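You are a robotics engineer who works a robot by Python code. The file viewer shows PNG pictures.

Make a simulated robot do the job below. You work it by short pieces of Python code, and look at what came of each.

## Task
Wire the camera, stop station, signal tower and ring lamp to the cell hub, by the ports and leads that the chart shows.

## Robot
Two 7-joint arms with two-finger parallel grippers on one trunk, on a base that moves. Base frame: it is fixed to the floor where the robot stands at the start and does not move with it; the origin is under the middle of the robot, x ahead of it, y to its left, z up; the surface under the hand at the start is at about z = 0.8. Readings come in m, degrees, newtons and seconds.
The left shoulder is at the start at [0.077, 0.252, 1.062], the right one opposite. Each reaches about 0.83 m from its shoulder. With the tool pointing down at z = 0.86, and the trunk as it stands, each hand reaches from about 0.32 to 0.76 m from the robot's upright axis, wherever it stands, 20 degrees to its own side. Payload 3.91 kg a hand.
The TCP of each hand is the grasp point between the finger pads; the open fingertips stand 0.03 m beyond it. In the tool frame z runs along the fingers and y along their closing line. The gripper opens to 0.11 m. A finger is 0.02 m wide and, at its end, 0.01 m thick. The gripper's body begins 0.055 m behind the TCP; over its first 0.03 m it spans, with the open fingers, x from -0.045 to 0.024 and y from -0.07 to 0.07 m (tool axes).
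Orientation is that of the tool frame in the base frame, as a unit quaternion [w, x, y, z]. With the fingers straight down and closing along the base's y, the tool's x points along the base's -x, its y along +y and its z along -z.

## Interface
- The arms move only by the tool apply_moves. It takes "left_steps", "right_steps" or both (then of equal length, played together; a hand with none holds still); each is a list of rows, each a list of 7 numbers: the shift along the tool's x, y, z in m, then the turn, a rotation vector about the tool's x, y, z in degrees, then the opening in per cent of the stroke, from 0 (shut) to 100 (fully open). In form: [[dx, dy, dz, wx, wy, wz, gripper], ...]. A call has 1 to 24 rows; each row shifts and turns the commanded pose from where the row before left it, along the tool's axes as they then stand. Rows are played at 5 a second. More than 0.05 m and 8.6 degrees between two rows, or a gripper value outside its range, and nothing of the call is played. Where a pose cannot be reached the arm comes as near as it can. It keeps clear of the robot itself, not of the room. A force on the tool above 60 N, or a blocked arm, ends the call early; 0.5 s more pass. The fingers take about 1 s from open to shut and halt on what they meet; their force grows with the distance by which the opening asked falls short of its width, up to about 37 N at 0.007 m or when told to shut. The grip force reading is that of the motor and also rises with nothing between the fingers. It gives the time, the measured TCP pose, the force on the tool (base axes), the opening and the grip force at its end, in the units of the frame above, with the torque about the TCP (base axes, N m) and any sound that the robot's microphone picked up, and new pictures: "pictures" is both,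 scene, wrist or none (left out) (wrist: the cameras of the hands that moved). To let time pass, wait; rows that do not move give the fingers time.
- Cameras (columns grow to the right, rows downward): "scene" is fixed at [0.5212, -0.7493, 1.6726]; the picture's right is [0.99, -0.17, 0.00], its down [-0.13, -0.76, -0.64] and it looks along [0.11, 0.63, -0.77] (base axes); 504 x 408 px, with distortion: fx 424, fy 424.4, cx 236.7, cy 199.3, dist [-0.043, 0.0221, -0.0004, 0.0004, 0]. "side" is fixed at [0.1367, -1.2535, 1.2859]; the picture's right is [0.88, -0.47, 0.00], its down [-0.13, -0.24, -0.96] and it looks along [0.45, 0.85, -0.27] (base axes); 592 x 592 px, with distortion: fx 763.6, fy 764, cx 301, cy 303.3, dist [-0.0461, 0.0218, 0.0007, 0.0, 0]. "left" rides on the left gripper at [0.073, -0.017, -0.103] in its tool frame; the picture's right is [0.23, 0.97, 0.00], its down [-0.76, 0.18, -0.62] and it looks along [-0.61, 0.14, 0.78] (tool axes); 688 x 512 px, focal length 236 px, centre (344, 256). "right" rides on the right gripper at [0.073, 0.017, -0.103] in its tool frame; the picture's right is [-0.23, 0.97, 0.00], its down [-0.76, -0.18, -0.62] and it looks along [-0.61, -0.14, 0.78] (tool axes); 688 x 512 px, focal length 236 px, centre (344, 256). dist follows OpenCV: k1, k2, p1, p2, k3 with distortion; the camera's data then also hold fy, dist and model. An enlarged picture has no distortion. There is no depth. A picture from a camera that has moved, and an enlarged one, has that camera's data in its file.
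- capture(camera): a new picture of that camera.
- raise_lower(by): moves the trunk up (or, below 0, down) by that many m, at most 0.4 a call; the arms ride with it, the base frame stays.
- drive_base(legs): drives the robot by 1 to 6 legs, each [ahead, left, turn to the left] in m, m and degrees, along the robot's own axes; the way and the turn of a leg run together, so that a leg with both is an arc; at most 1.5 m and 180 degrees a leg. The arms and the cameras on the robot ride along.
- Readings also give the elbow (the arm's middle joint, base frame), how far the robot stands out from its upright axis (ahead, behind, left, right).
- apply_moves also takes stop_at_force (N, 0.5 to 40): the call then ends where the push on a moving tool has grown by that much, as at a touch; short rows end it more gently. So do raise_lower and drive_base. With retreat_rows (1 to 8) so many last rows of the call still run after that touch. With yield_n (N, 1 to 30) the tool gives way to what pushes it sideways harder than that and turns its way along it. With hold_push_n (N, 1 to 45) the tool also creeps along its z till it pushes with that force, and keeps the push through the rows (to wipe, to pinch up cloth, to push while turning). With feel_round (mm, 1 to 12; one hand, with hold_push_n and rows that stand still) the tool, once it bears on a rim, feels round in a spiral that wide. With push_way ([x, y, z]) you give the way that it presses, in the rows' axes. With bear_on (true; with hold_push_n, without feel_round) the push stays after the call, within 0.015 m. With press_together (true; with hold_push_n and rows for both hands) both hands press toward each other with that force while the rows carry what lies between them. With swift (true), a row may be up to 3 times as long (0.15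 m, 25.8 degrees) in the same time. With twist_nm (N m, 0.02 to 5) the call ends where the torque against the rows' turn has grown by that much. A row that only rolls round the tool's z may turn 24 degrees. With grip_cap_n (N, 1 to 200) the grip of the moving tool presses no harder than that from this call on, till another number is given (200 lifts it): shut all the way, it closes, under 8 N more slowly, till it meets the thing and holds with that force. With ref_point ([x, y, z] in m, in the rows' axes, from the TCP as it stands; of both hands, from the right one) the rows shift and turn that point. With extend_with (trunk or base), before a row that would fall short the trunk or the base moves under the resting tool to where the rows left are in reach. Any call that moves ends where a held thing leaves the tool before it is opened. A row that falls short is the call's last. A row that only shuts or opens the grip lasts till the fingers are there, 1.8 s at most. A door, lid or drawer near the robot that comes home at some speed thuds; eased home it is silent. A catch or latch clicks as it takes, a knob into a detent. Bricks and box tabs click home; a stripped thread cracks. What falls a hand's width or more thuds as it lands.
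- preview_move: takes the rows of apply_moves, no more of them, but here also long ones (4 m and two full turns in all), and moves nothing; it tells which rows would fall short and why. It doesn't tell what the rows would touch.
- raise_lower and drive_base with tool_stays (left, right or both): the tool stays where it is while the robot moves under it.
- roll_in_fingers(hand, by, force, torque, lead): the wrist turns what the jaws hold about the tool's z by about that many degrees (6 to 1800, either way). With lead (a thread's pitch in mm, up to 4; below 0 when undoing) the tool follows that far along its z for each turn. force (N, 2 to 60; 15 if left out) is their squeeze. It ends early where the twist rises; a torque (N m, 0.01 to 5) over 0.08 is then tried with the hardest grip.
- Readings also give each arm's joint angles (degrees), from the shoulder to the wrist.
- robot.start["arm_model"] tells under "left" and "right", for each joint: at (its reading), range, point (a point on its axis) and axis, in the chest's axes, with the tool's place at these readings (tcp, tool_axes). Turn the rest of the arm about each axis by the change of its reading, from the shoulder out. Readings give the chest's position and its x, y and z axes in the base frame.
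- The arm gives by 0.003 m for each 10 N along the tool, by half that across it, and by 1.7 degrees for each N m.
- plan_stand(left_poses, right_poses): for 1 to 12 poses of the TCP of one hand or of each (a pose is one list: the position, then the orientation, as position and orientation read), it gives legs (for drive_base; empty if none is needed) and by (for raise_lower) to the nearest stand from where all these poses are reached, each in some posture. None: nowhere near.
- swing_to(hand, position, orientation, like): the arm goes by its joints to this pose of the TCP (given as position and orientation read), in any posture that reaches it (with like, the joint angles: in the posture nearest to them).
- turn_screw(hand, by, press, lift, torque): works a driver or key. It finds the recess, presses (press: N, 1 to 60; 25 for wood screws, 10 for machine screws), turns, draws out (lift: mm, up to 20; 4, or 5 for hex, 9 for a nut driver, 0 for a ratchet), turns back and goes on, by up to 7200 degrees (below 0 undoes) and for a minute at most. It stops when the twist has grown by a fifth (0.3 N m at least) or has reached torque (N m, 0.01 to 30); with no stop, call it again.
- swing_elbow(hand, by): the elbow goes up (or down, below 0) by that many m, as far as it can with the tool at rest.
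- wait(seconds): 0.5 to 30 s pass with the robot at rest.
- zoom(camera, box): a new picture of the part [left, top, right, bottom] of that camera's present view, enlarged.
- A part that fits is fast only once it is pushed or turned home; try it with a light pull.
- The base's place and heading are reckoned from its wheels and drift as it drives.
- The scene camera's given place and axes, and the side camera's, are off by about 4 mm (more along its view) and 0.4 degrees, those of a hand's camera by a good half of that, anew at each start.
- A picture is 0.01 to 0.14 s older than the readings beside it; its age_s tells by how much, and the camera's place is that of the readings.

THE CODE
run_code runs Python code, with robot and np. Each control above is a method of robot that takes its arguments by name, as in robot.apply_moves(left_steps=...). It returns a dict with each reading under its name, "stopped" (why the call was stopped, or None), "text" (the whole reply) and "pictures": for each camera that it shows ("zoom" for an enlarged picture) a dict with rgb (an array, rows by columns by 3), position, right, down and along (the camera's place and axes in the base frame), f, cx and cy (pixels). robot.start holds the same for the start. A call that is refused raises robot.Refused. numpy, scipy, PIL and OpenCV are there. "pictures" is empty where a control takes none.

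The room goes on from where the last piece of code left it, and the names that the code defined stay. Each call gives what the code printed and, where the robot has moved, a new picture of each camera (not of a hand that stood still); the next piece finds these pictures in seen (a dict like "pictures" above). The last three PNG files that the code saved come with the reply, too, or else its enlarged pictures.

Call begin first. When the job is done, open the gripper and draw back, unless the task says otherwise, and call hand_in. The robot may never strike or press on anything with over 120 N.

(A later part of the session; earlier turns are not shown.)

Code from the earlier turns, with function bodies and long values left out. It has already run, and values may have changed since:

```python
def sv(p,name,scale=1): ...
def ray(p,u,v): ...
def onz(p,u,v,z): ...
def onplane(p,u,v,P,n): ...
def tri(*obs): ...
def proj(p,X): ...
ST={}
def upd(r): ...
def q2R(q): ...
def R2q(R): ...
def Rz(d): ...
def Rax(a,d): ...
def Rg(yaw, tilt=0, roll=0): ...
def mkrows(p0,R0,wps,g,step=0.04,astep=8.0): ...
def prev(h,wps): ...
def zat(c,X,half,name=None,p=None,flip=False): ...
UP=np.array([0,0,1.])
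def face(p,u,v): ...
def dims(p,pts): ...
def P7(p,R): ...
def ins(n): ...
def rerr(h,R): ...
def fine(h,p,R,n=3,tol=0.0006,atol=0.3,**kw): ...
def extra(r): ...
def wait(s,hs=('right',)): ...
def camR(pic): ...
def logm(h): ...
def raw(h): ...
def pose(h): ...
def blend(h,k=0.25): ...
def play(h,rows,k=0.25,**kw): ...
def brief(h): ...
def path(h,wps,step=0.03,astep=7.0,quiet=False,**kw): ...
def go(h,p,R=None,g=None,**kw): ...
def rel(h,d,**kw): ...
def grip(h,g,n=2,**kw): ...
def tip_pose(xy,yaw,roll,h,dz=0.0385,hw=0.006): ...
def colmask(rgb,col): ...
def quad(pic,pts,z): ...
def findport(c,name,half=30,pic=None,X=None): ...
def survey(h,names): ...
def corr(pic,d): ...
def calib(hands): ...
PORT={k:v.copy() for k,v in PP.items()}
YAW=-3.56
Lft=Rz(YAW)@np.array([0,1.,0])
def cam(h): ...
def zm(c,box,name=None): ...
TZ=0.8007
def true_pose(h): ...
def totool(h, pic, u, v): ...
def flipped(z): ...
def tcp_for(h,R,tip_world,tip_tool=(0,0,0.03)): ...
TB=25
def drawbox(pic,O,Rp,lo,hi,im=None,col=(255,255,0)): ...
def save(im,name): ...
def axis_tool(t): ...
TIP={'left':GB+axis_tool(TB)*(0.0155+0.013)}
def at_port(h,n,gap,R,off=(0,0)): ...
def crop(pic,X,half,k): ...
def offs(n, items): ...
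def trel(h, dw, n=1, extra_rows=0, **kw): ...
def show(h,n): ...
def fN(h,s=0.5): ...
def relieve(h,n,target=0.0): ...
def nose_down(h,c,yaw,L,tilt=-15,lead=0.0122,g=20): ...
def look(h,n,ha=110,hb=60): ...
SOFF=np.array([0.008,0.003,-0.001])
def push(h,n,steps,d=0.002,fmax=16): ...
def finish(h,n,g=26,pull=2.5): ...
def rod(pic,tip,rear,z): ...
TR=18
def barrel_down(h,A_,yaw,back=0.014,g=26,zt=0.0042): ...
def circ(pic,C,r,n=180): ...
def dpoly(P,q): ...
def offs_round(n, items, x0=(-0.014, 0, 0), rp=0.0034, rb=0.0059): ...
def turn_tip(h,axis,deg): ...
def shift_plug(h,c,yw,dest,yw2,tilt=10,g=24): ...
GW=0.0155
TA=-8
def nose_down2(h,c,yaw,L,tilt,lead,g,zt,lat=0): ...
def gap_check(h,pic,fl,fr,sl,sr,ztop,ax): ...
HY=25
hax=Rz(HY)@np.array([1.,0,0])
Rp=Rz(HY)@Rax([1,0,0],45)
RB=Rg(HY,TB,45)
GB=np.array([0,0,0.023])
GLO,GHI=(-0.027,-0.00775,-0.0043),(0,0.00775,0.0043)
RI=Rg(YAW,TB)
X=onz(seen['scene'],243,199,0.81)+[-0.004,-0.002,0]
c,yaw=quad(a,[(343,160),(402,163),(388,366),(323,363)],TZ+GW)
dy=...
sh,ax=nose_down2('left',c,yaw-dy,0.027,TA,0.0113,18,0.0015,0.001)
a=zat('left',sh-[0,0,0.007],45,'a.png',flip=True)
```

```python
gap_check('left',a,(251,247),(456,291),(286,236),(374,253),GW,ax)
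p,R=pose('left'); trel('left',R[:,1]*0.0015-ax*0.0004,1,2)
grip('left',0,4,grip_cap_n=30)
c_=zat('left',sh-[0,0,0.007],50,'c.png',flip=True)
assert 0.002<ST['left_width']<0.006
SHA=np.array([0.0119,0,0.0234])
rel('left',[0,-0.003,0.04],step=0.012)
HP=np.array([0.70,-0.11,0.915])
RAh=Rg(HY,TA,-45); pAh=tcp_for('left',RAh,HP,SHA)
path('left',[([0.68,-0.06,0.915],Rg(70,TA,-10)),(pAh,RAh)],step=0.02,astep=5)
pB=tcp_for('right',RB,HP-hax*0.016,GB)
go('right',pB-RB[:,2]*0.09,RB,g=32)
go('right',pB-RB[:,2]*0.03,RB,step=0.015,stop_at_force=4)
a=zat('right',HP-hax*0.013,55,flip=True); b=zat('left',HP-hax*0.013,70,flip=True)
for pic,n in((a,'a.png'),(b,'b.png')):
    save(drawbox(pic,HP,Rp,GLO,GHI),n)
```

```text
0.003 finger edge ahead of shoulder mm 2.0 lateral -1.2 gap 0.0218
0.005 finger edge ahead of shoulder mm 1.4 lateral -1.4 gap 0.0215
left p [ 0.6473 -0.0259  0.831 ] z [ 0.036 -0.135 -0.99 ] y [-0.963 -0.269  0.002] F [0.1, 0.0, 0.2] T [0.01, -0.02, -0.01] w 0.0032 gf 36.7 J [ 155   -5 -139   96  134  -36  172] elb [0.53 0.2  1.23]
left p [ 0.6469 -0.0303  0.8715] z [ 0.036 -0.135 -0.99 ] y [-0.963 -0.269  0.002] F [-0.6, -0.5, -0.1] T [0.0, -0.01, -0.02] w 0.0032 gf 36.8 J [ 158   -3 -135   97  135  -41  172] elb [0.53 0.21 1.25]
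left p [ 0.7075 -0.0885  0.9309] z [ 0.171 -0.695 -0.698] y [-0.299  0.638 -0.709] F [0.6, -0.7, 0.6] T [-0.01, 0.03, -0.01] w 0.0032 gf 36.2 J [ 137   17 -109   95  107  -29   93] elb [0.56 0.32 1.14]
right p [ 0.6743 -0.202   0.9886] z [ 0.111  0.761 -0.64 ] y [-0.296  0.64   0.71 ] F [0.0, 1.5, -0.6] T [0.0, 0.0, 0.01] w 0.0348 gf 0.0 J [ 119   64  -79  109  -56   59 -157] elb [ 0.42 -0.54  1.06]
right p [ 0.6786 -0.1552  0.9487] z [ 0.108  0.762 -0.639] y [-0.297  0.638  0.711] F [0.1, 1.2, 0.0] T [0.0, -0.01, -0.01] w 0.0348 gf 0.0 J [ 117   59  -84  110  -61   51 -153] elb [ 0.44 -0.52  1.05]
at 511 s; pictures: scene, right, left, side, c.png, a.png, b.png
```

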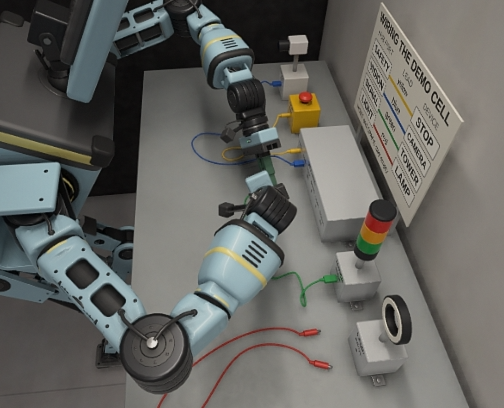

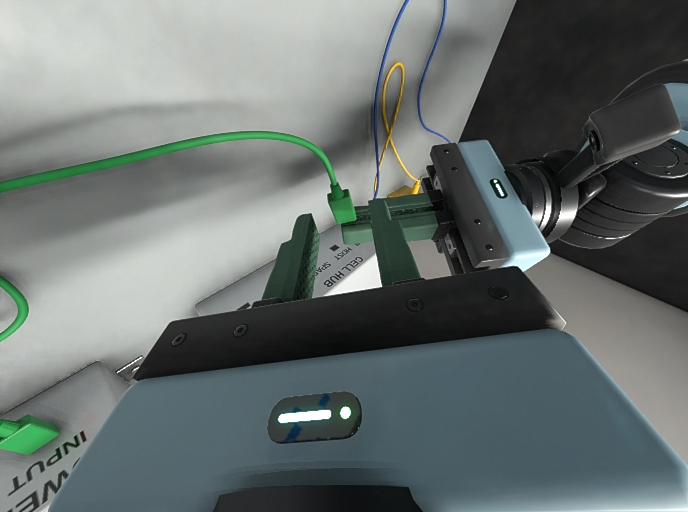

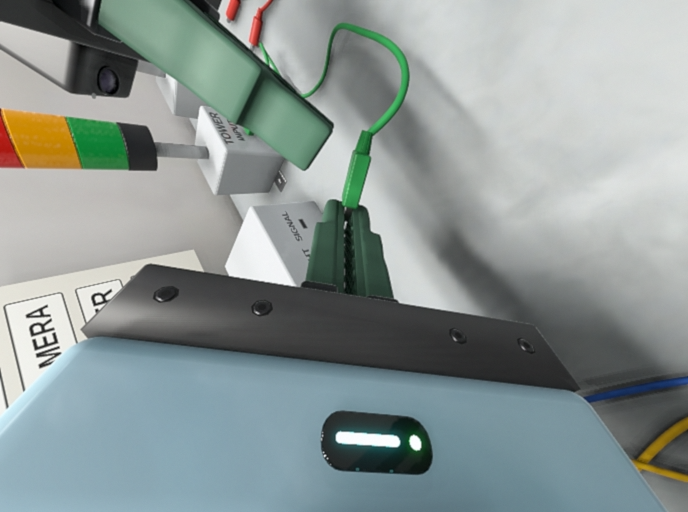

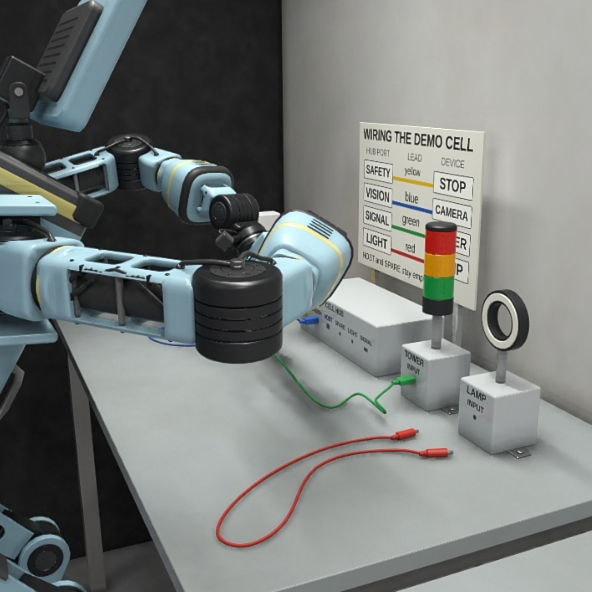

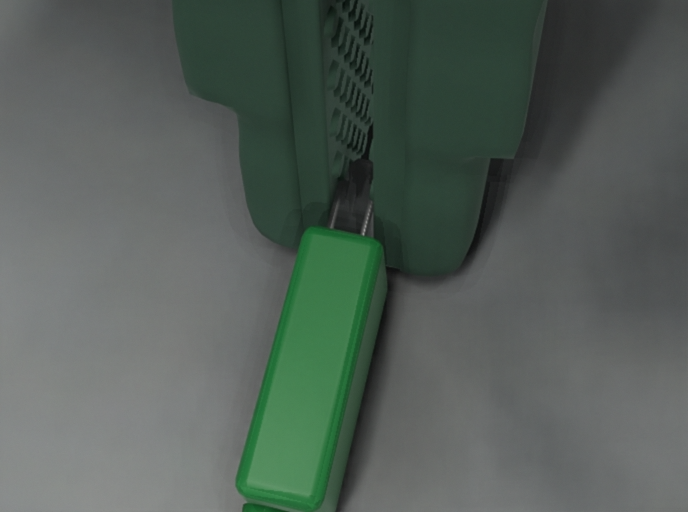

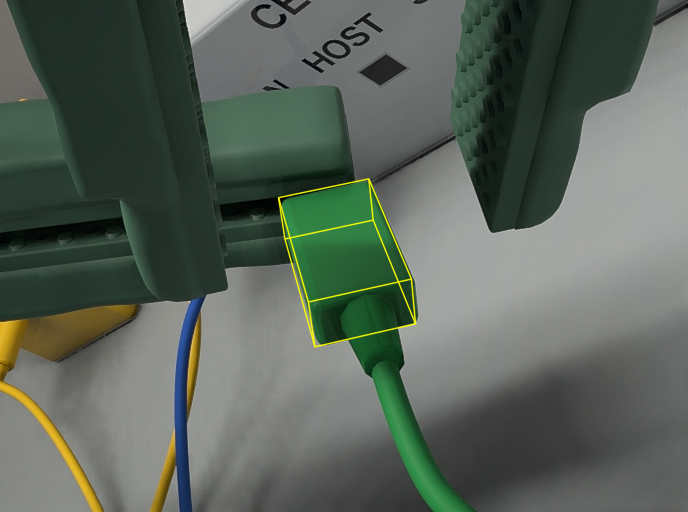

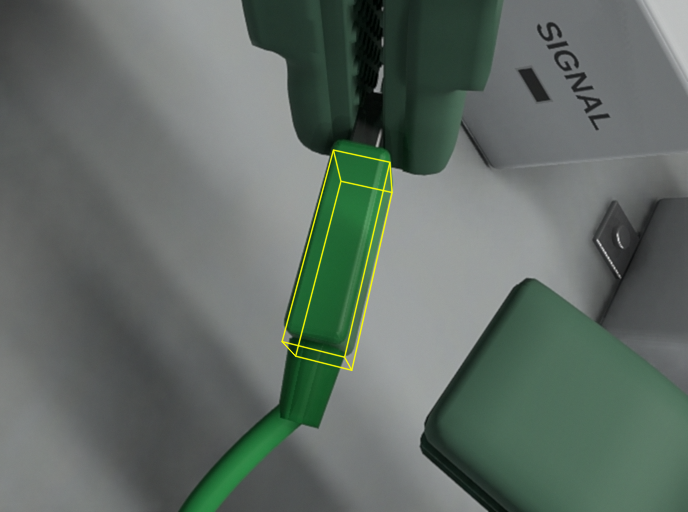

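```python
r=go('right',pB,RB,step=0.005,stop_at_force=4)
assert not r['stopped']
grip('right',0,4,grip_cap_n=200)
assert 0.013<ST['right_width']<0.017
grip('left',20,3)
p,R=pose('left')
go('left',p-R[:,2]*0.018+hax*0.004,R,step=0.006)
go('left',p-R[:,2]*0.08+hax*0.005,R,step=0.02)
go('left',[0.66,0.14,1.02],Rg(10,5,-15))
TIP['right']=GB+axis_tool(TB)*(0.016+0.009)
path('right',[(at_port('right','SIGNAL',0.06,RI)+[0,0,0.04],RI),(at_port('right','SIGNAL',0.018,RI),RI)],step=0.015,astep=5)
go('right',at_port('right','SIGNAL',0.005,RI,(0,0.0005)),RI,step=0.004,stop_at_force=3)
a2,b2=look('right','SIGNAL')
```

```text
right p [ 0.6827 -0.133   0.9291] z [ 0.111  0.76  -0.64 ] y [-0.294  0.641  0.71 ] F [0.0, 0.0, 0.2] T [-0.01, -0.01, 0.02] w 0.0348 gf 0.1 J [ 116   55  -85  110  -65   48 -151] elb [ 0.46 -0.51  1.05]
right p [ 0.6828 -0.1332  0.9294] z [ 0.115  0.76  -0.64 ] y [-0.3    0.641  0.707] F [1.1, -1.1, -0.5] T [-0.03, -0.02, -0.02] w 0.0148 gf 36.9 J [ 116   56  -85  110  -65   48 -151] elb [ 0.46 -0.51  1.05]
left p [ 0.7074 -0.0883  0.9312] z [ 0.171 -0.695 -0.698] y [-0.299  0.638 -0.709] F [-0.7, 0.1, -0.2] T [-0.02, 0.04, -0.01] w 0.0224 gf 0.1 J [ 137   17 -109   95  107  -29   93] elb [0.56 0.32 1.14]
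left p [ 0.7074 -0.0742  0.9436] z [ 0.171 -0.695 -0.698] y [-0.299  0.638 -0.709] F [-0.2, -0.5, -0.1] T [0.0, 0.03, -0.01] w 0.0224 gf 0.0 J [ 137   19 -108   96  108  -30   92] elb [0.56 0.34 1.14]
left p [ 0.697  -0.0309  0.987 ] z [ 0.171 -0.695 -0.698] y [-0.299  0.638 -0.709] F [0.5, 0.6, -1.8] T [-0.01, 0.0, -0.02] w 0.0224 gf 0.0 J [ 141   27 -106  102  112  -35   89] elb [0.54 0.38 1.16]
left p [0.6604 0.1407 1.0191] z [ 0.134 -0.234 -0.963] y [-0.17   0.952 -0.255] F [-0.2, 0.0, -0.2] T [0.02, -0.04, 0.02] w 0.0224 gf 0.0 J [ 152   42 -102  110  112  -75   76] elb [0.48 0.46 1.19]
right p [ 0.7704 -0.1806  0.8625] z [ 0.423 -0.027 -0.906] y [ 0.062  0.998 -0.001] F [0.0, 0.3, 0.3] T [-0.02, 0.03, 0.0] w 0.0148 gf 36.8 J [ 128   38 -103  102 -112   71 -107] elb [ 0.53 -0.43  1.08]
right p [ 0.7834 -0.1811  0.8601] z [ 0.423 -0.027 -0.906] y [ 0.064  0.998 -0.   ] F [-0.2, -0.4, 0.6] T [-0.05, -0.01, -0.02] w 0.0148 gf 36.9 J [ 127   36 -103   98 -111   70 -109] elb [ 0.53 -0.42  1.08]
at 524 s; pictures: scene, right, left, side, a.png, b.png
```

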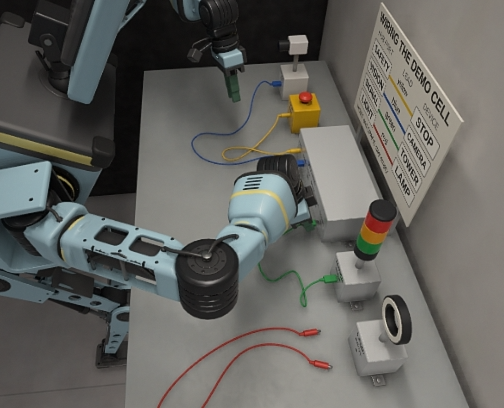

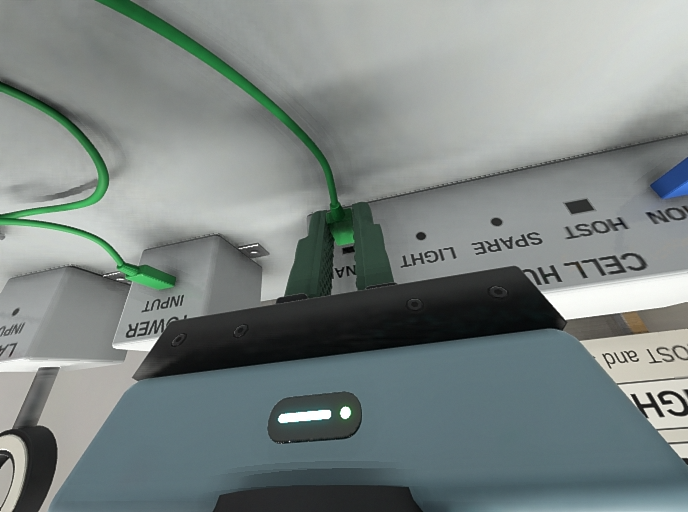

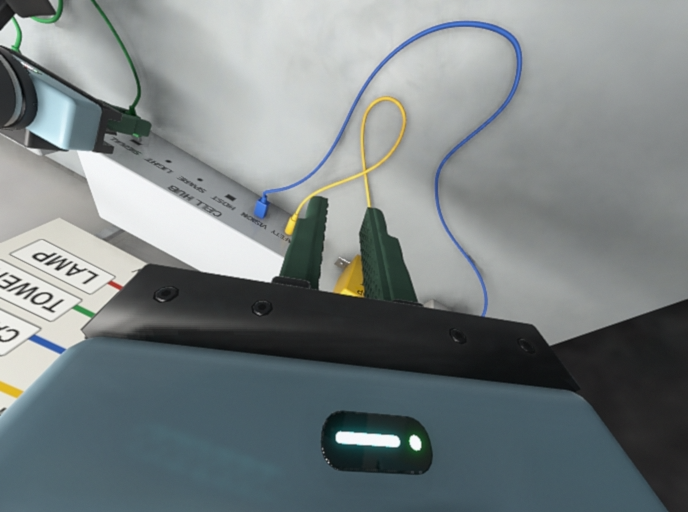

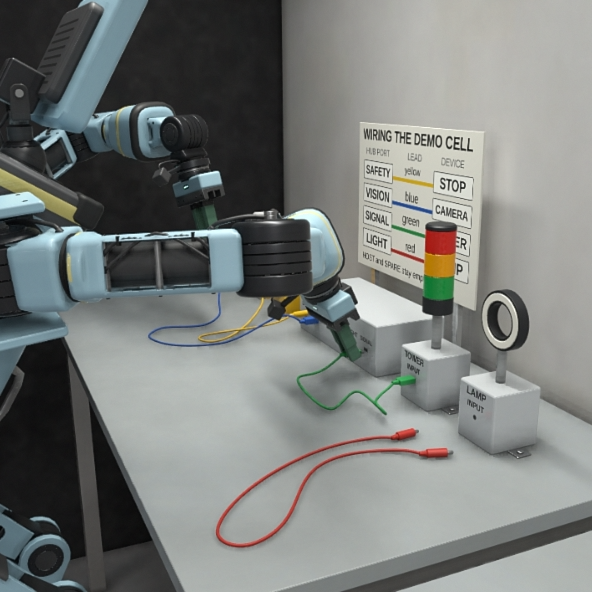

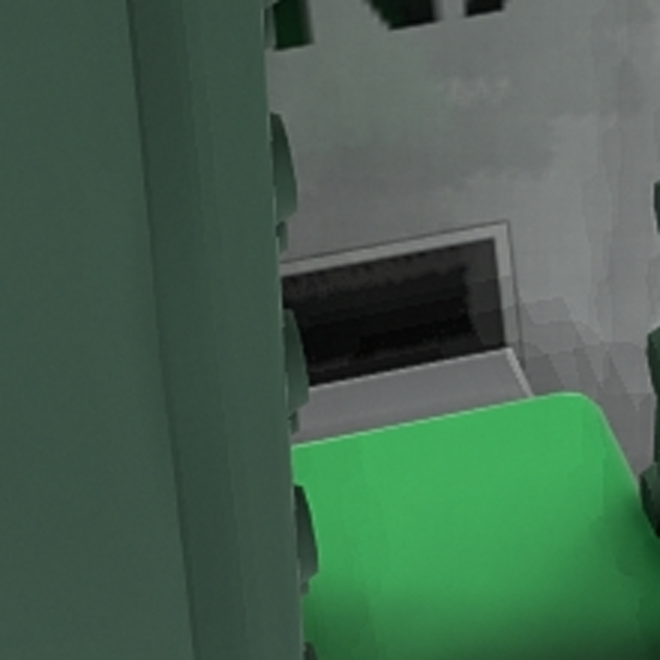

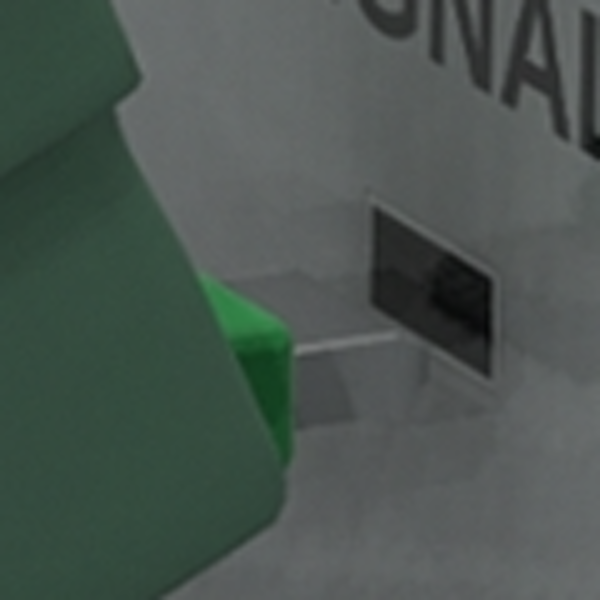

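```python
x=offs('SIGNAL',[(b2,(-0.0067,0.0028),(493,279),(-0.006,0.00225),(399,335)),(a2,(-0.0067,0.0028),(494,236),(-0.006,0.00225),(511,348))])
assert np.all(np.abs(x[1:])<0.003)
trel('right',-Lft*x[1]-UP*x[2]*0.9,2,2)
push('right','SIGNAL',4,fmax=5)
a2,b2=look('right','SIGNAL')
```

```text
offset mm (along,left,up) [-5.22 -0.06 -1.95] res [ 0.04 -0.09  0.02  0.09]
  tip mm (in,left,up) [-3.1  0.3  0.5] F [-1.  -0.6  0.1] T [0.0, 0.02, 0.0] w 0.0148
  tip mm (in,left,up) [-0.7 -0.8  2.4] F [-0.9  1.   0.9] T [0.02, 0.05, -0.01] w 0.0148
  tip mm (in,left,up) [-0.4  1.2  1.6] F [-2.2  0.3  0. ] T [0.0, 0.03, 0.0] w 0.0148
  tip mm (in,left,up) [1.5 0.9 2.6] F [-4.6  0.7  0.5] T [0.01, 0.08, -0.01] w 0.0148
at 530 s; pictures: scene, right, side, a.png, b.png
```

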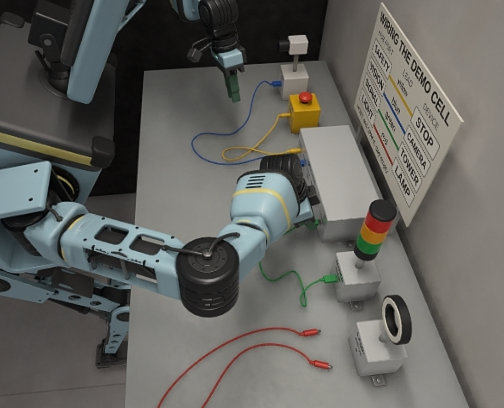

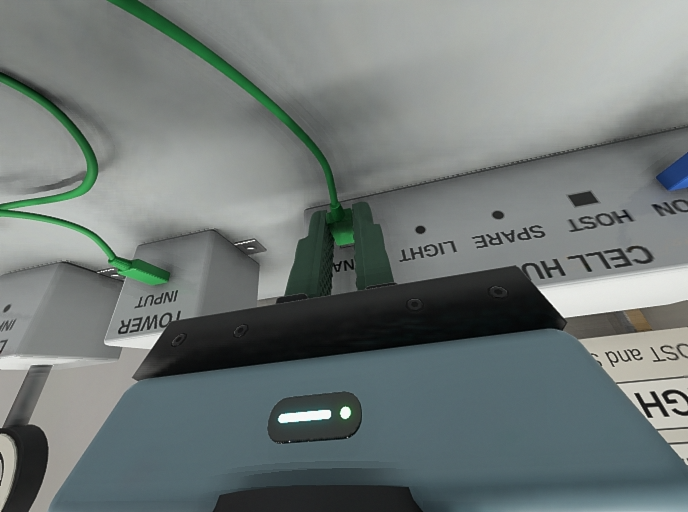

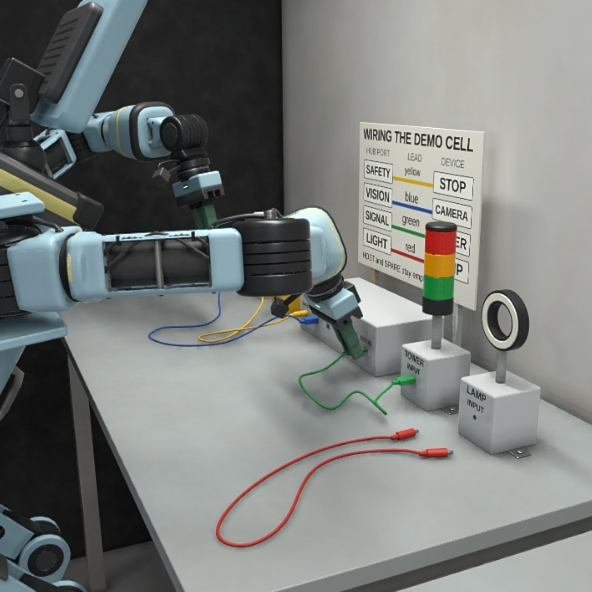

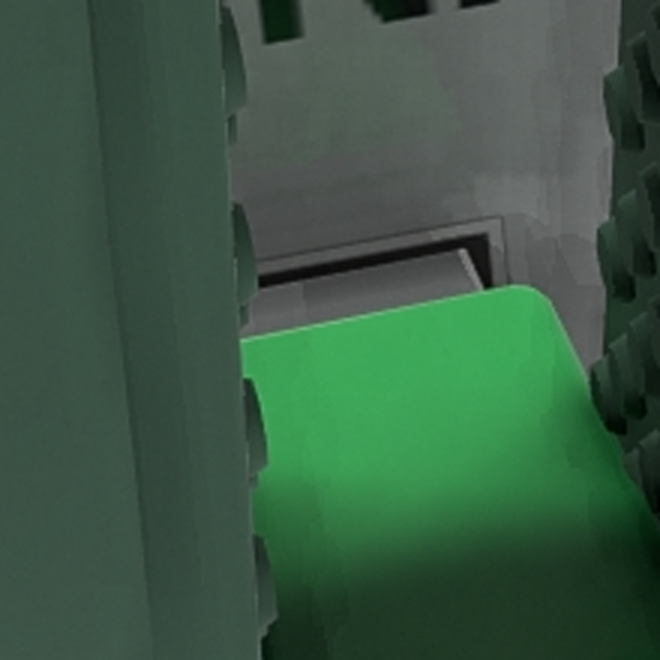

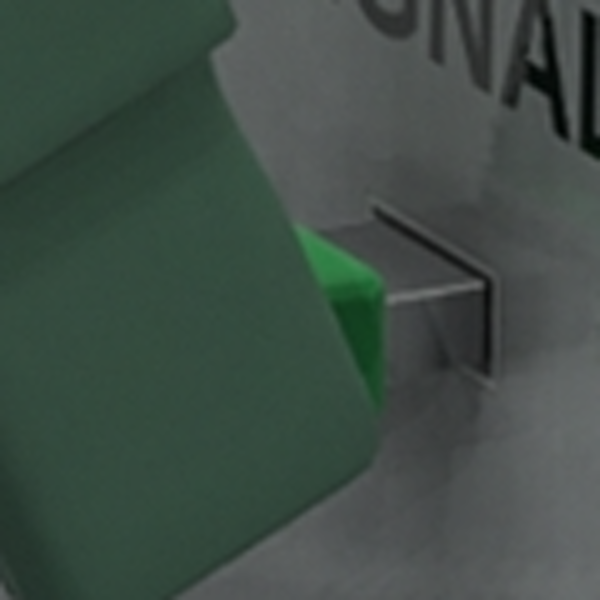

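```python
push('right','SIGNAL',9,fmax=16)
a2,b2=look('right','SIGNAL')
```

```text
tip mm (in,left,up) [3.2 0.4 1. ] F [-7.3 -0.5 -0.4] T [-0.01, 0.12, 0.02] w 0.0148
  (pose differs from command by mm [-4.5  1.  -0.2] deg 0.3 )
  tip mm (in,left,up) [2.5 0.5 1.7] F [-8.3 -1.   0.5] T [0.0, 0.18, -0.03] w 0.0148
  tip mm (in,left,up) [4.  0.8 1.8] F [-12.7  -2.4  -0.9] T [-0.01, 0.28, -0.1] w 0.0148
  >> heard: snap
  tip mm (in,left,up) [ 7.1 -0.3  2. ] F [-8.8 -0.6  0.5] T [-0.06, 0.2, -0.03] w 0.0148
  tip mm (in,left,up) [ 9.2 -0.4  1.4] F [-12.   -1.7  -0.5] T [-0.04, 0.28, -0.04] w 0.0148
  tip mm (in,left,up) [ 9.2 -0.4  1.3] F [-17.6  -2.7  -0.2] T [0.0, 0.36, -0.05] w 0.0148
at 537 s; pictures: scene, right, side, a.png, b.png
```

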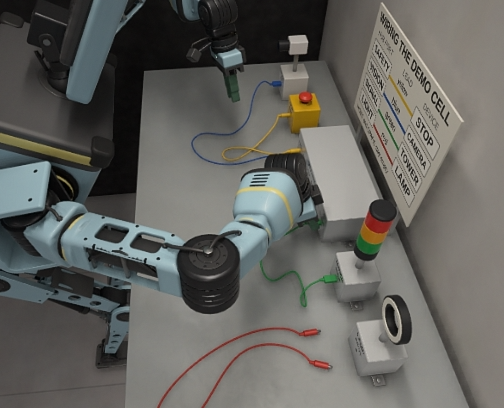

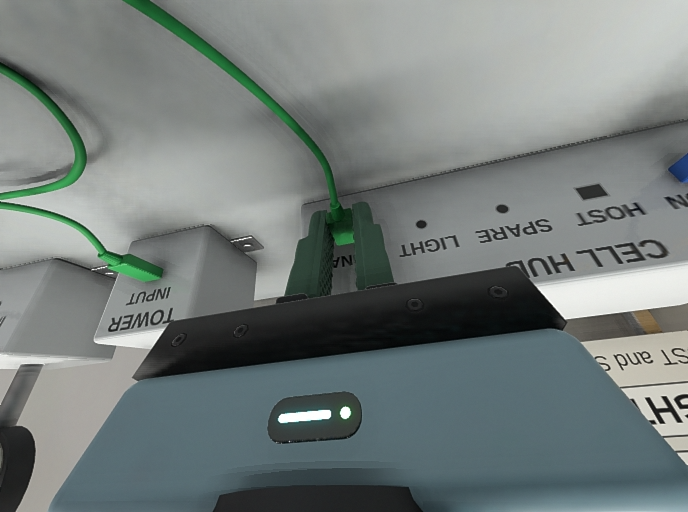

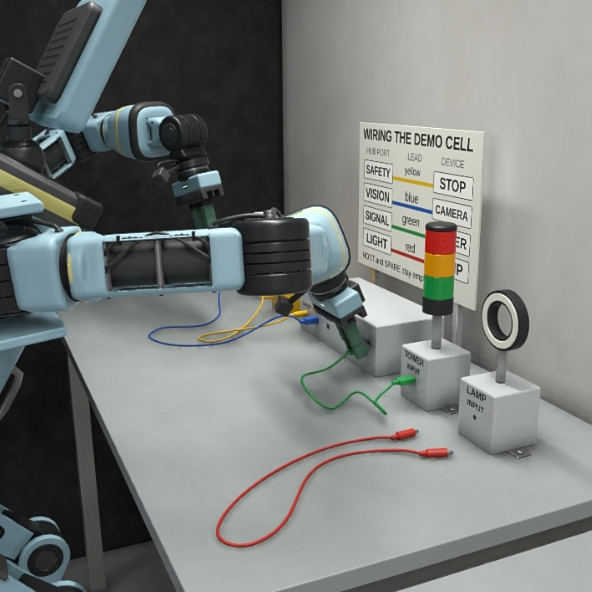

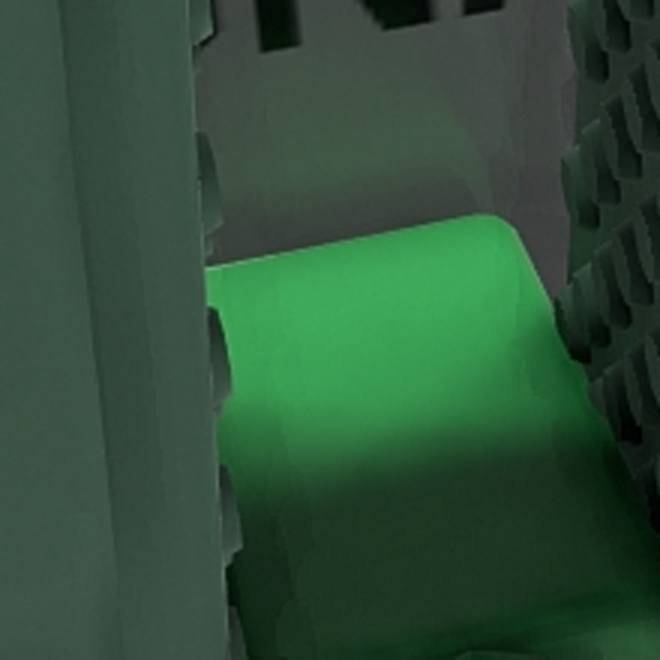

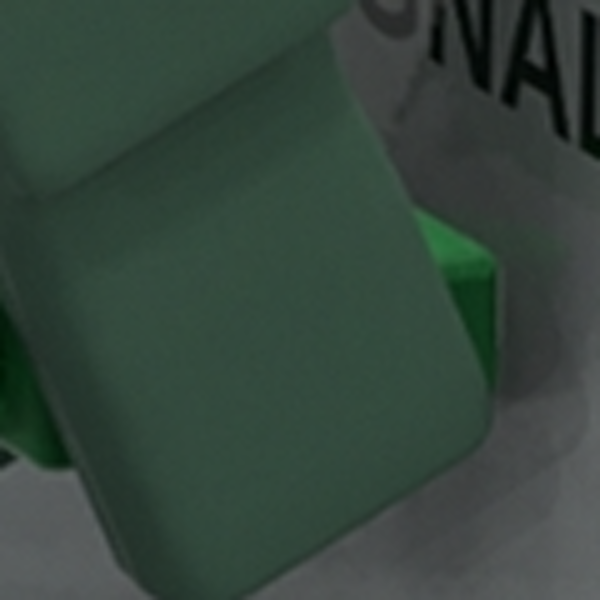

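```python
finish('right','SIGNAL',g=26,pull=2.0)
go('right',[0.70,-0.33,0.95],Rg(-5,18))
go('right',[0.71,-0.50,0.88],Rg(-10,18),g=24)
a=zat('right',np.array([0.73,-0.505,0.806]),50,'a.png',flip=True)
RR=Rg(YAW,TR); TIP['right']=np.array([-0.0242,0,0.0316])
prev('right',[(at_port('right','LAMP',0.02,RR),RR),(at_port('right','LAMP',-0.018,RR),RR)])
```

```text
(pose differs from command by mm [ 4.6 -1.2 -0.4] deg 0.2 )
  tip mm (in,left,up) [ 9.3 -0.4  1.4] F [-0.   0.3  0.3] T [0.0, 0.15, 0.0] w 0.0148
  tip mm (in,left,up) [ 9.2 -0.4  1.4] F [ 2.4 -1.3 -0.1] T [0.02, 0.13, 0.02] w 0.0148
  tip mm (in,left,up) [ 9.2 -0.4  1.4] F [-7.1 -0.3  0.3] T [0.0, 0.27, -0.03] w 0.0148
  tip mm (in,left,up) [ 9.2 -0.3  1.4] F [-1.1  0.  -2.4] T [0.02, 0.24, 0.02] w 0.0148
right p [ 0.7958 -0.1817  0.8632] z [ 0.423 -0.027 -0.906] y [ 0.062  0.998 -0.001] F [-0.6, 0.8, 0.1] T [-0.01, 0.01, 0.02] w 0.0286 gf 0.0 J [ 129   35 -104   95 -109   69 -111] elb [ 0.53 -0.42  1.09]
right p [ 0.7702 -0.1788  0.9096] z [ 0.425 -0.027 -0.905] y [ 0.062  0.998 -0.001] F [0.0, 0.4, -0.7] T [0.04, 0.01, 0.0] w 0.0286 gf 0.1 J [ 133   38 -101  102 -106   75 -109] elb [ 0.52 -0.43  1.11]
right p [ 0.6979 -0.3284  0.9522] z [ 0.313 -0.024 -0.949] y [0.088 0.996 0.004] F [0.2, -0.2, 0.2] T [-0.03, 0.0, 0.0] w 0.0286 gf 0.1 J [ 141   63 -100  113  -95   82 -125] elb [ 0.41 -0.54  1.11]
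right p [ 0.7095 -0.5     0.8785] z [ 0.309 -0.053 -0.95 ] y [0.175 0.985 0.002] F [0.3, -0.3, 0.4] T [-0.01, 0.0, 0.01] w 0.0267 gf 0.0 J [ 130   76 -100   97  -98   71 -148] elb [ 0.35 -0.57  1.08]
every row is in reach
at 560 s; pictures: scene, right, side, b.png, c.png, a.png
```

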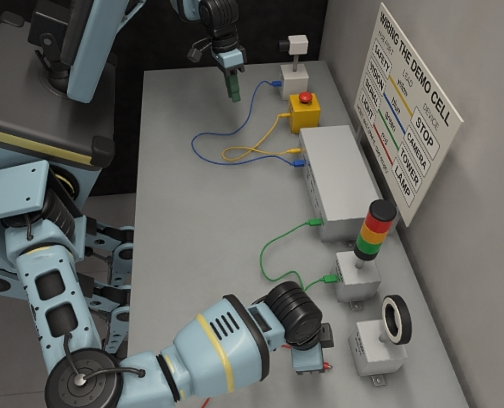

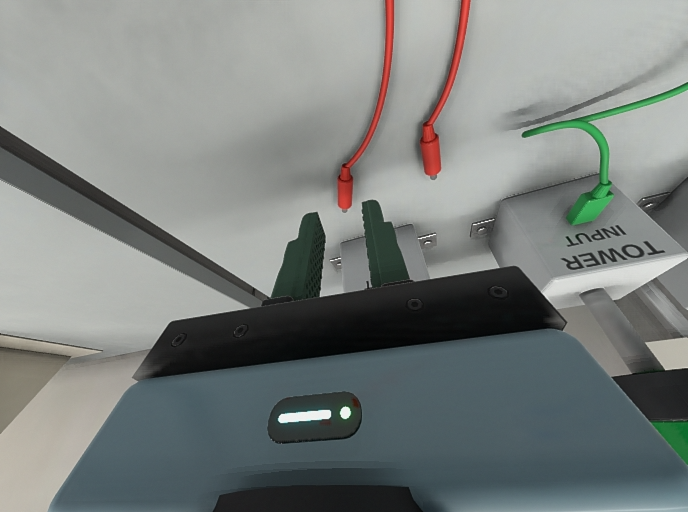

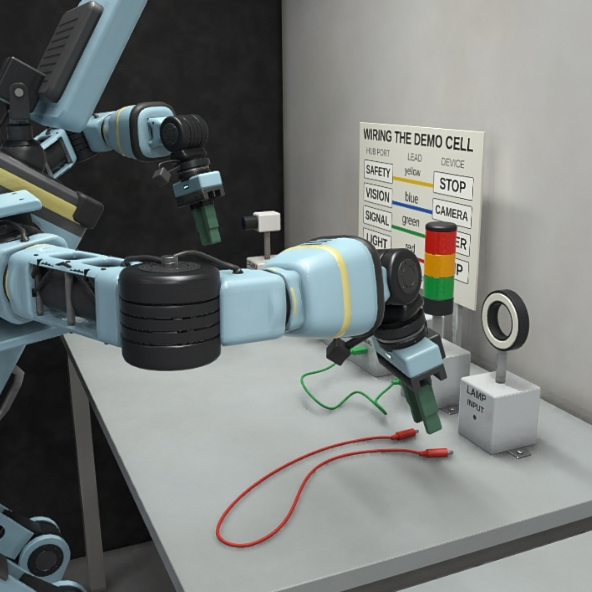

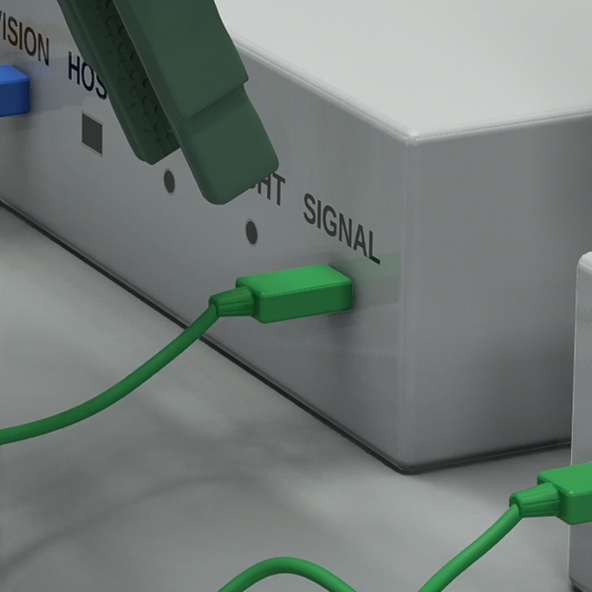

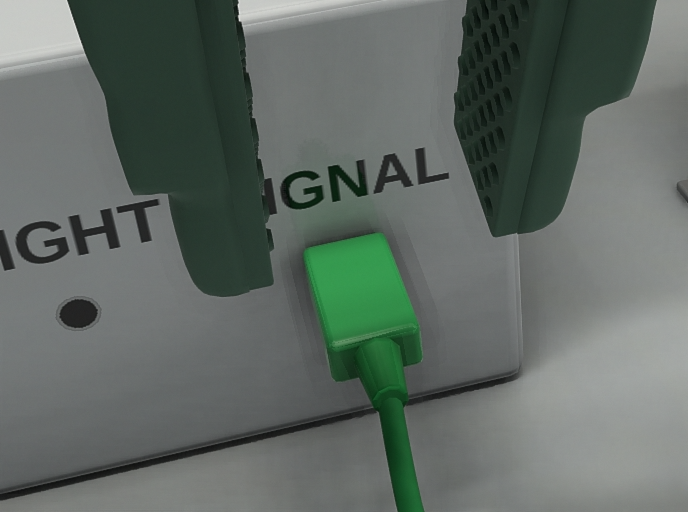

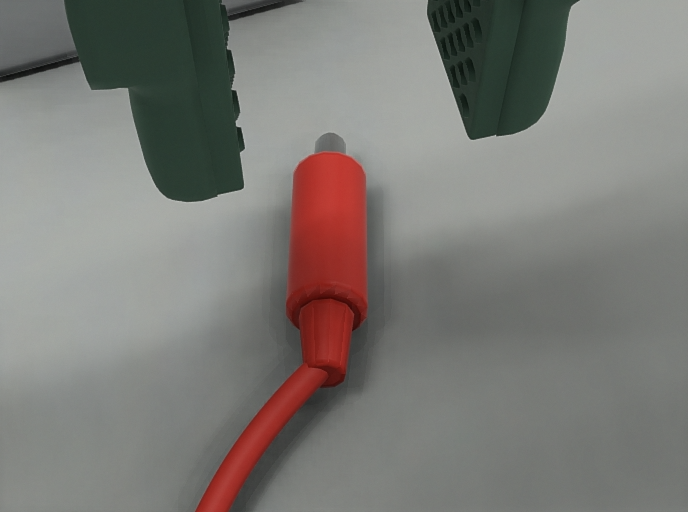

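```python
A_,B_,yaw=rod(a,(329.5,178),(327.5,305),TZ+0.006)
zat('side',(A_+B_)/2+SOFF,40,'c.png')
ax=barrel_down('right',A_,yaw,back=0.0145,g=24,zt=0.0045)
r=trel('right',[0,0,-0.001],1,2,stop_at_force=2); brief('right')
a=zat('right',(A_+B_)/2,45,'a.png',flip=True)
b=zat('side',(A_+B_)/2+SOFF,40,'b.png')
```

```text
front [ 0.745  -0.5092  0.8067] rear [ 0.7215 -0.4991  0.8067] len 0.0256 yaw -23.2
right p [ 0.7236 -0.5003  0.8475] z [ 0.286 -0.121 -0.951] y [0.393 0.92  0.001] F [-0.2, 1.3, 0.0] T [0.0, -0.05, -0.02] w 0.0267 gf 0.0 J [ 126   72 -101   94 -103   70 -132] elb [ 0.37 -0.56  1.07]
right p [ 0.7235 -0.4998  0.8318] z [ 0.286 -0.121 -0.951] y [0.393 0.92  0.001] F [0.3, -0.5, -0.2] T [0.01, 0.0, 0.01] w 0.0267 gf 0.1 J [ 124   72 -102   93 -104   68 -132] elb [ 0.38 -0.56  1.07]
right p [ 0.7235 -0.4998  0.8313] z [ 0.286 -0.121 -0.951] y [0.393 0.92  0.001] F [1.3, -0.7, 0.3] T [0.0, 0.0, -0.01] w 0.0267 gf 0.1 J [ 124   72 -102   93 -104   68 -132] elb [ 0.38 -0.56  1.07]
at 563 s; pictures: scene, right, side, c.png, a.png, b.png
```

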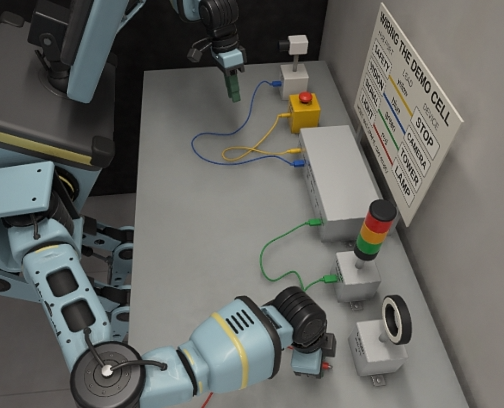

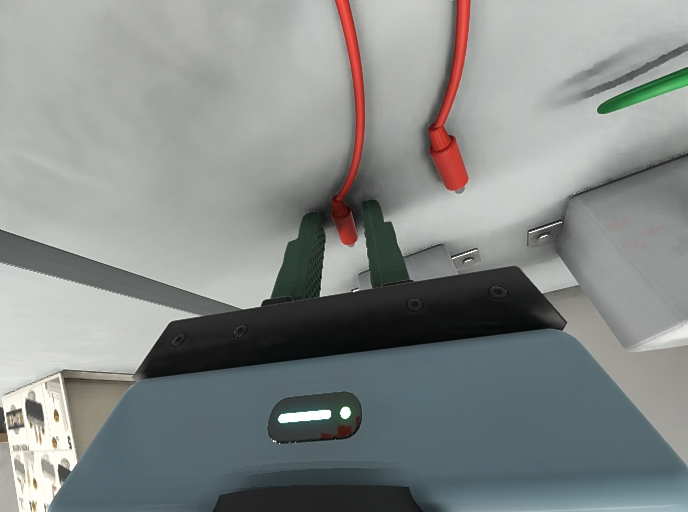

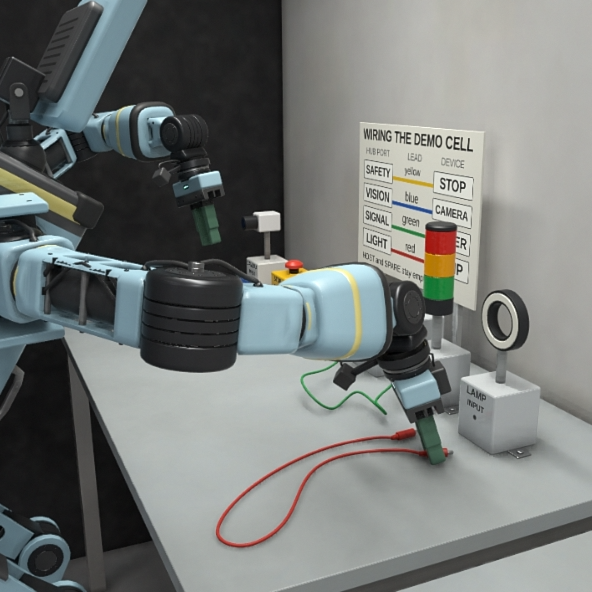

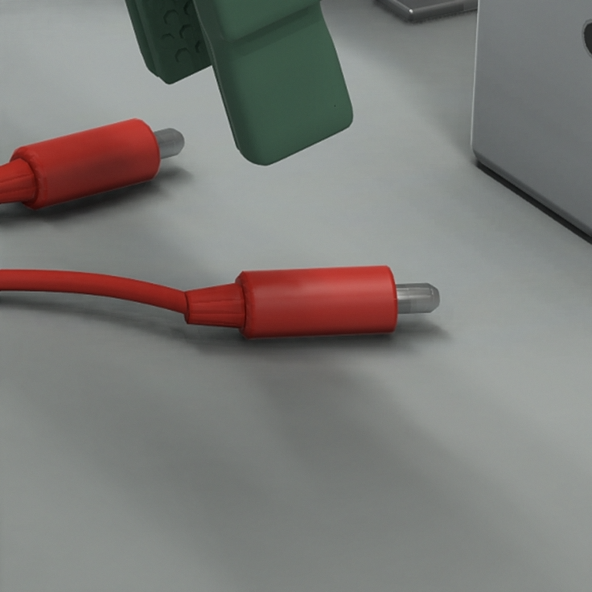

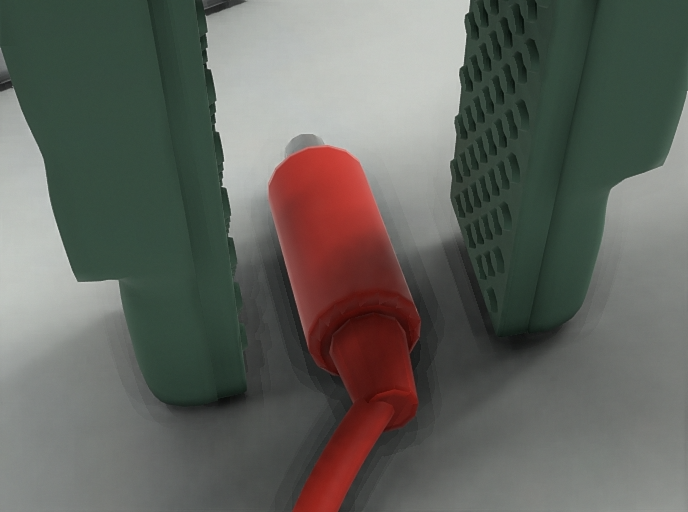

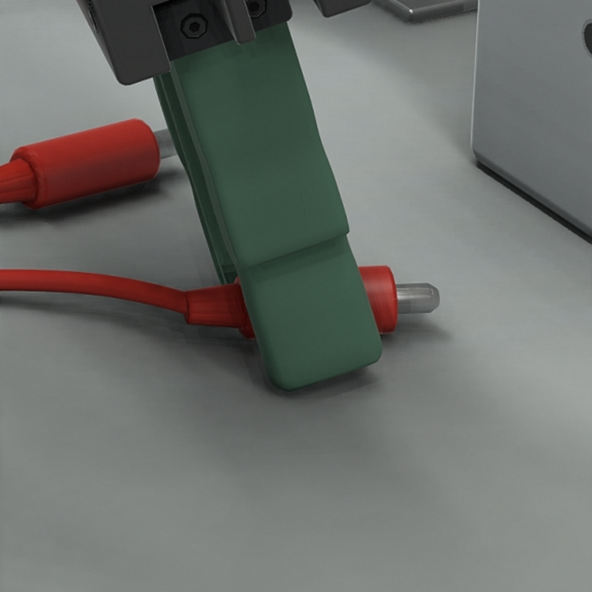

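```python
grip('right',0,4,grip_cap_n=200)
assert 0.009<ST['right_width']<0.013
pA,RA=true_pose('right'); T_=RA.T@(A_+ax*0.0095-pA); T_[1]=0; TIP['right']=T_; print(T_)
rel('right',[0,0,0.025],step=0.01)
go('right',at_port('right','LAMP',0.018,RR),RR,step=0.012,astep=5)
go('right',at_port('right','LAMP',0.006,RR,(0,0.0005)),RR,step=0.004,stop_at_force=3)
a2,b2=look('right','LAMP')
c=zat('side',PORT['LAMP']+[0,0,0.07],100,'c.png')
```

```text
right p [ 0.7234 -0.4998  0.8314] z [ 0.286 -0.121 -0.951] y [0.393 0.92  0.001] F [-0.3, -1.6, -0.9] T [-0.02, -0.02, -0.01] w 0.0111 gf 37.0 J [ 124   72 -102   93 -104   68 -132] elb [ 0.38 -0.56  1.07]
[-0.0237  0.      0.0349]
right p [ 0.722  -0.4994  0.8574] z [ 0.286 -0.121 -0.951] y [0.393 0.92  0.001] F [0.9, -0.3, -0.9] T [-0.01, -0.01, -0.02] w 0.0111 gf 36.7 J [ 126   72 -100   94 -102   71 -132] elb [ 0.37 -0.56  1.07]
right p [ 0.752  -0.4927  0.8661] z [ 0.308 -0.019 -0.951] y [ 0.061  0.998 -0.001] F [0.3, 0.3, -0.5] T [-0.03, -0.02, -0.02] w 0.0111 gf 37.1 J [ 125   69  -98   86  -95   69 -158] elb [ 0.39 -0.55  1.07]
right p [ 0.7626 -0.4947  0.8659] z [ 0.308 -0.02  -0.951] y [ 0.063  0.998 -0.   ] F [0.2, 0.5, 0.2] T [-0.02, 0.01, 0.01] w 0.0111 gf 37.4 J [ 125   67  -98   83  -95   68 -159] elb [ 0.4  -0.55  1.07]
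at 568 s; pictures: scene, right, side, a.png, b.png, c.png
```

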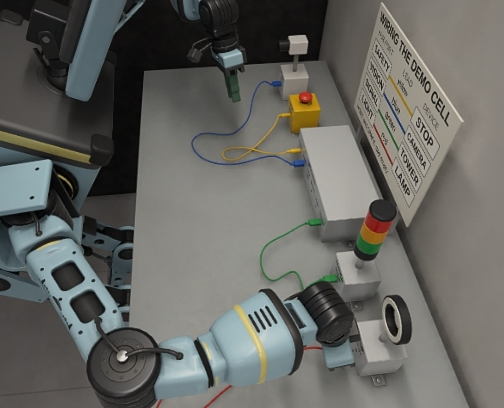

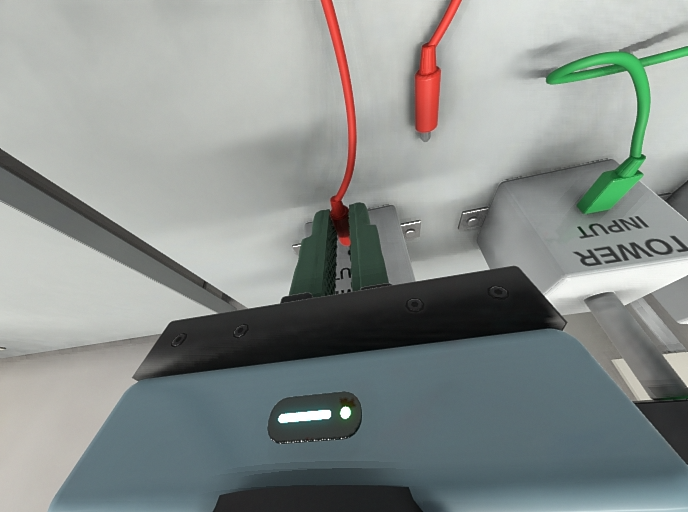

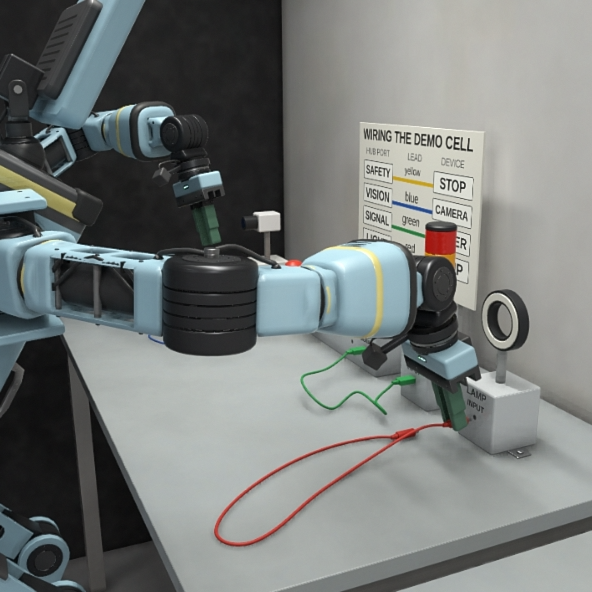

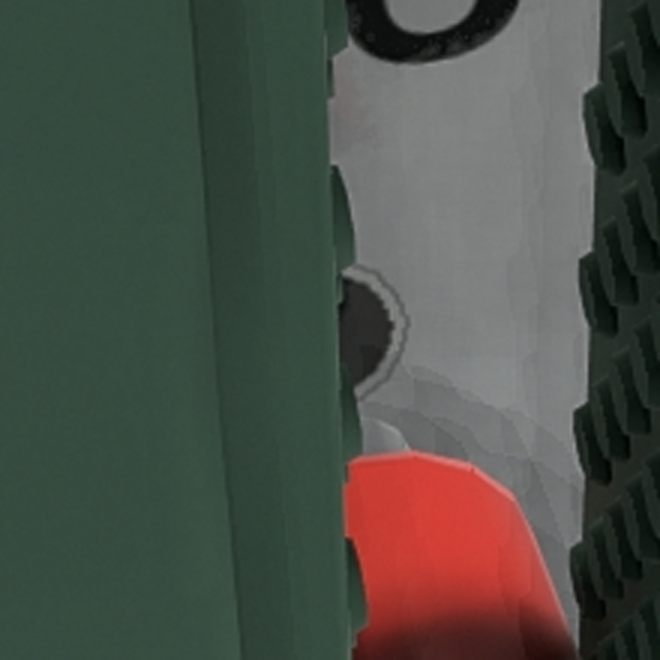

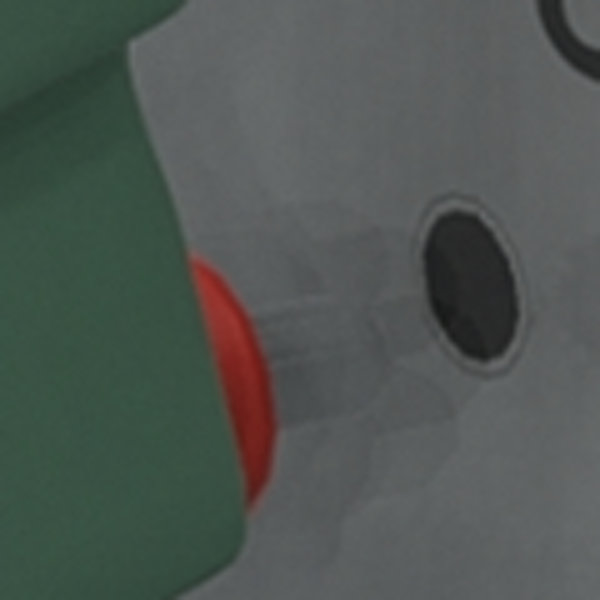

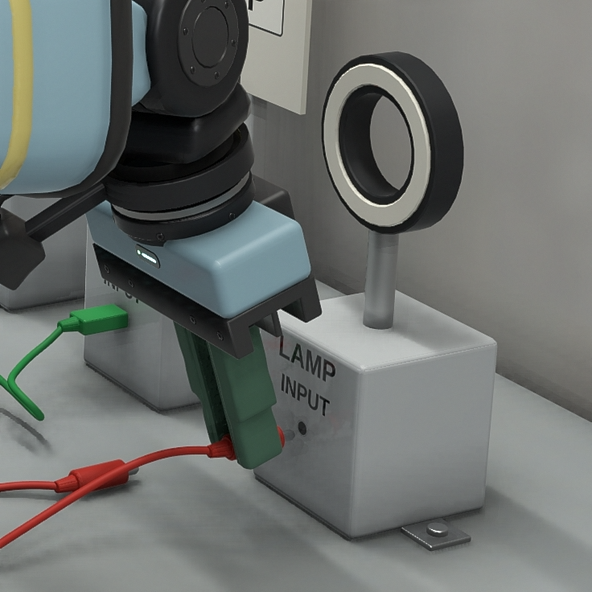

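```python
x=offs_round('LAMP',[(a2,[(346,276),(370,287),(386,306),(392,329),(384,356),(369,375),(355,386)],[(350,460),(411,452),(472,464),(513,495)]),(b2,[(471,286)],[(194,255),(224,279),(250,318),(268,365),(276,425),(269,475),(252,508)])],x0=(-0.015,0,-0.001),rp=0.0031,rb=0.006)
```

```text
shoulder offset mm [-14.15   0.24  -2.07] res [0.04 0.02 0.02 0.   0.06 0.01 0.01 0.03 0.02 0.02 0.03] shifts [[-13.   5.]
 [188. -42.]]
at 568 s; pictures: a.png, b.png
```

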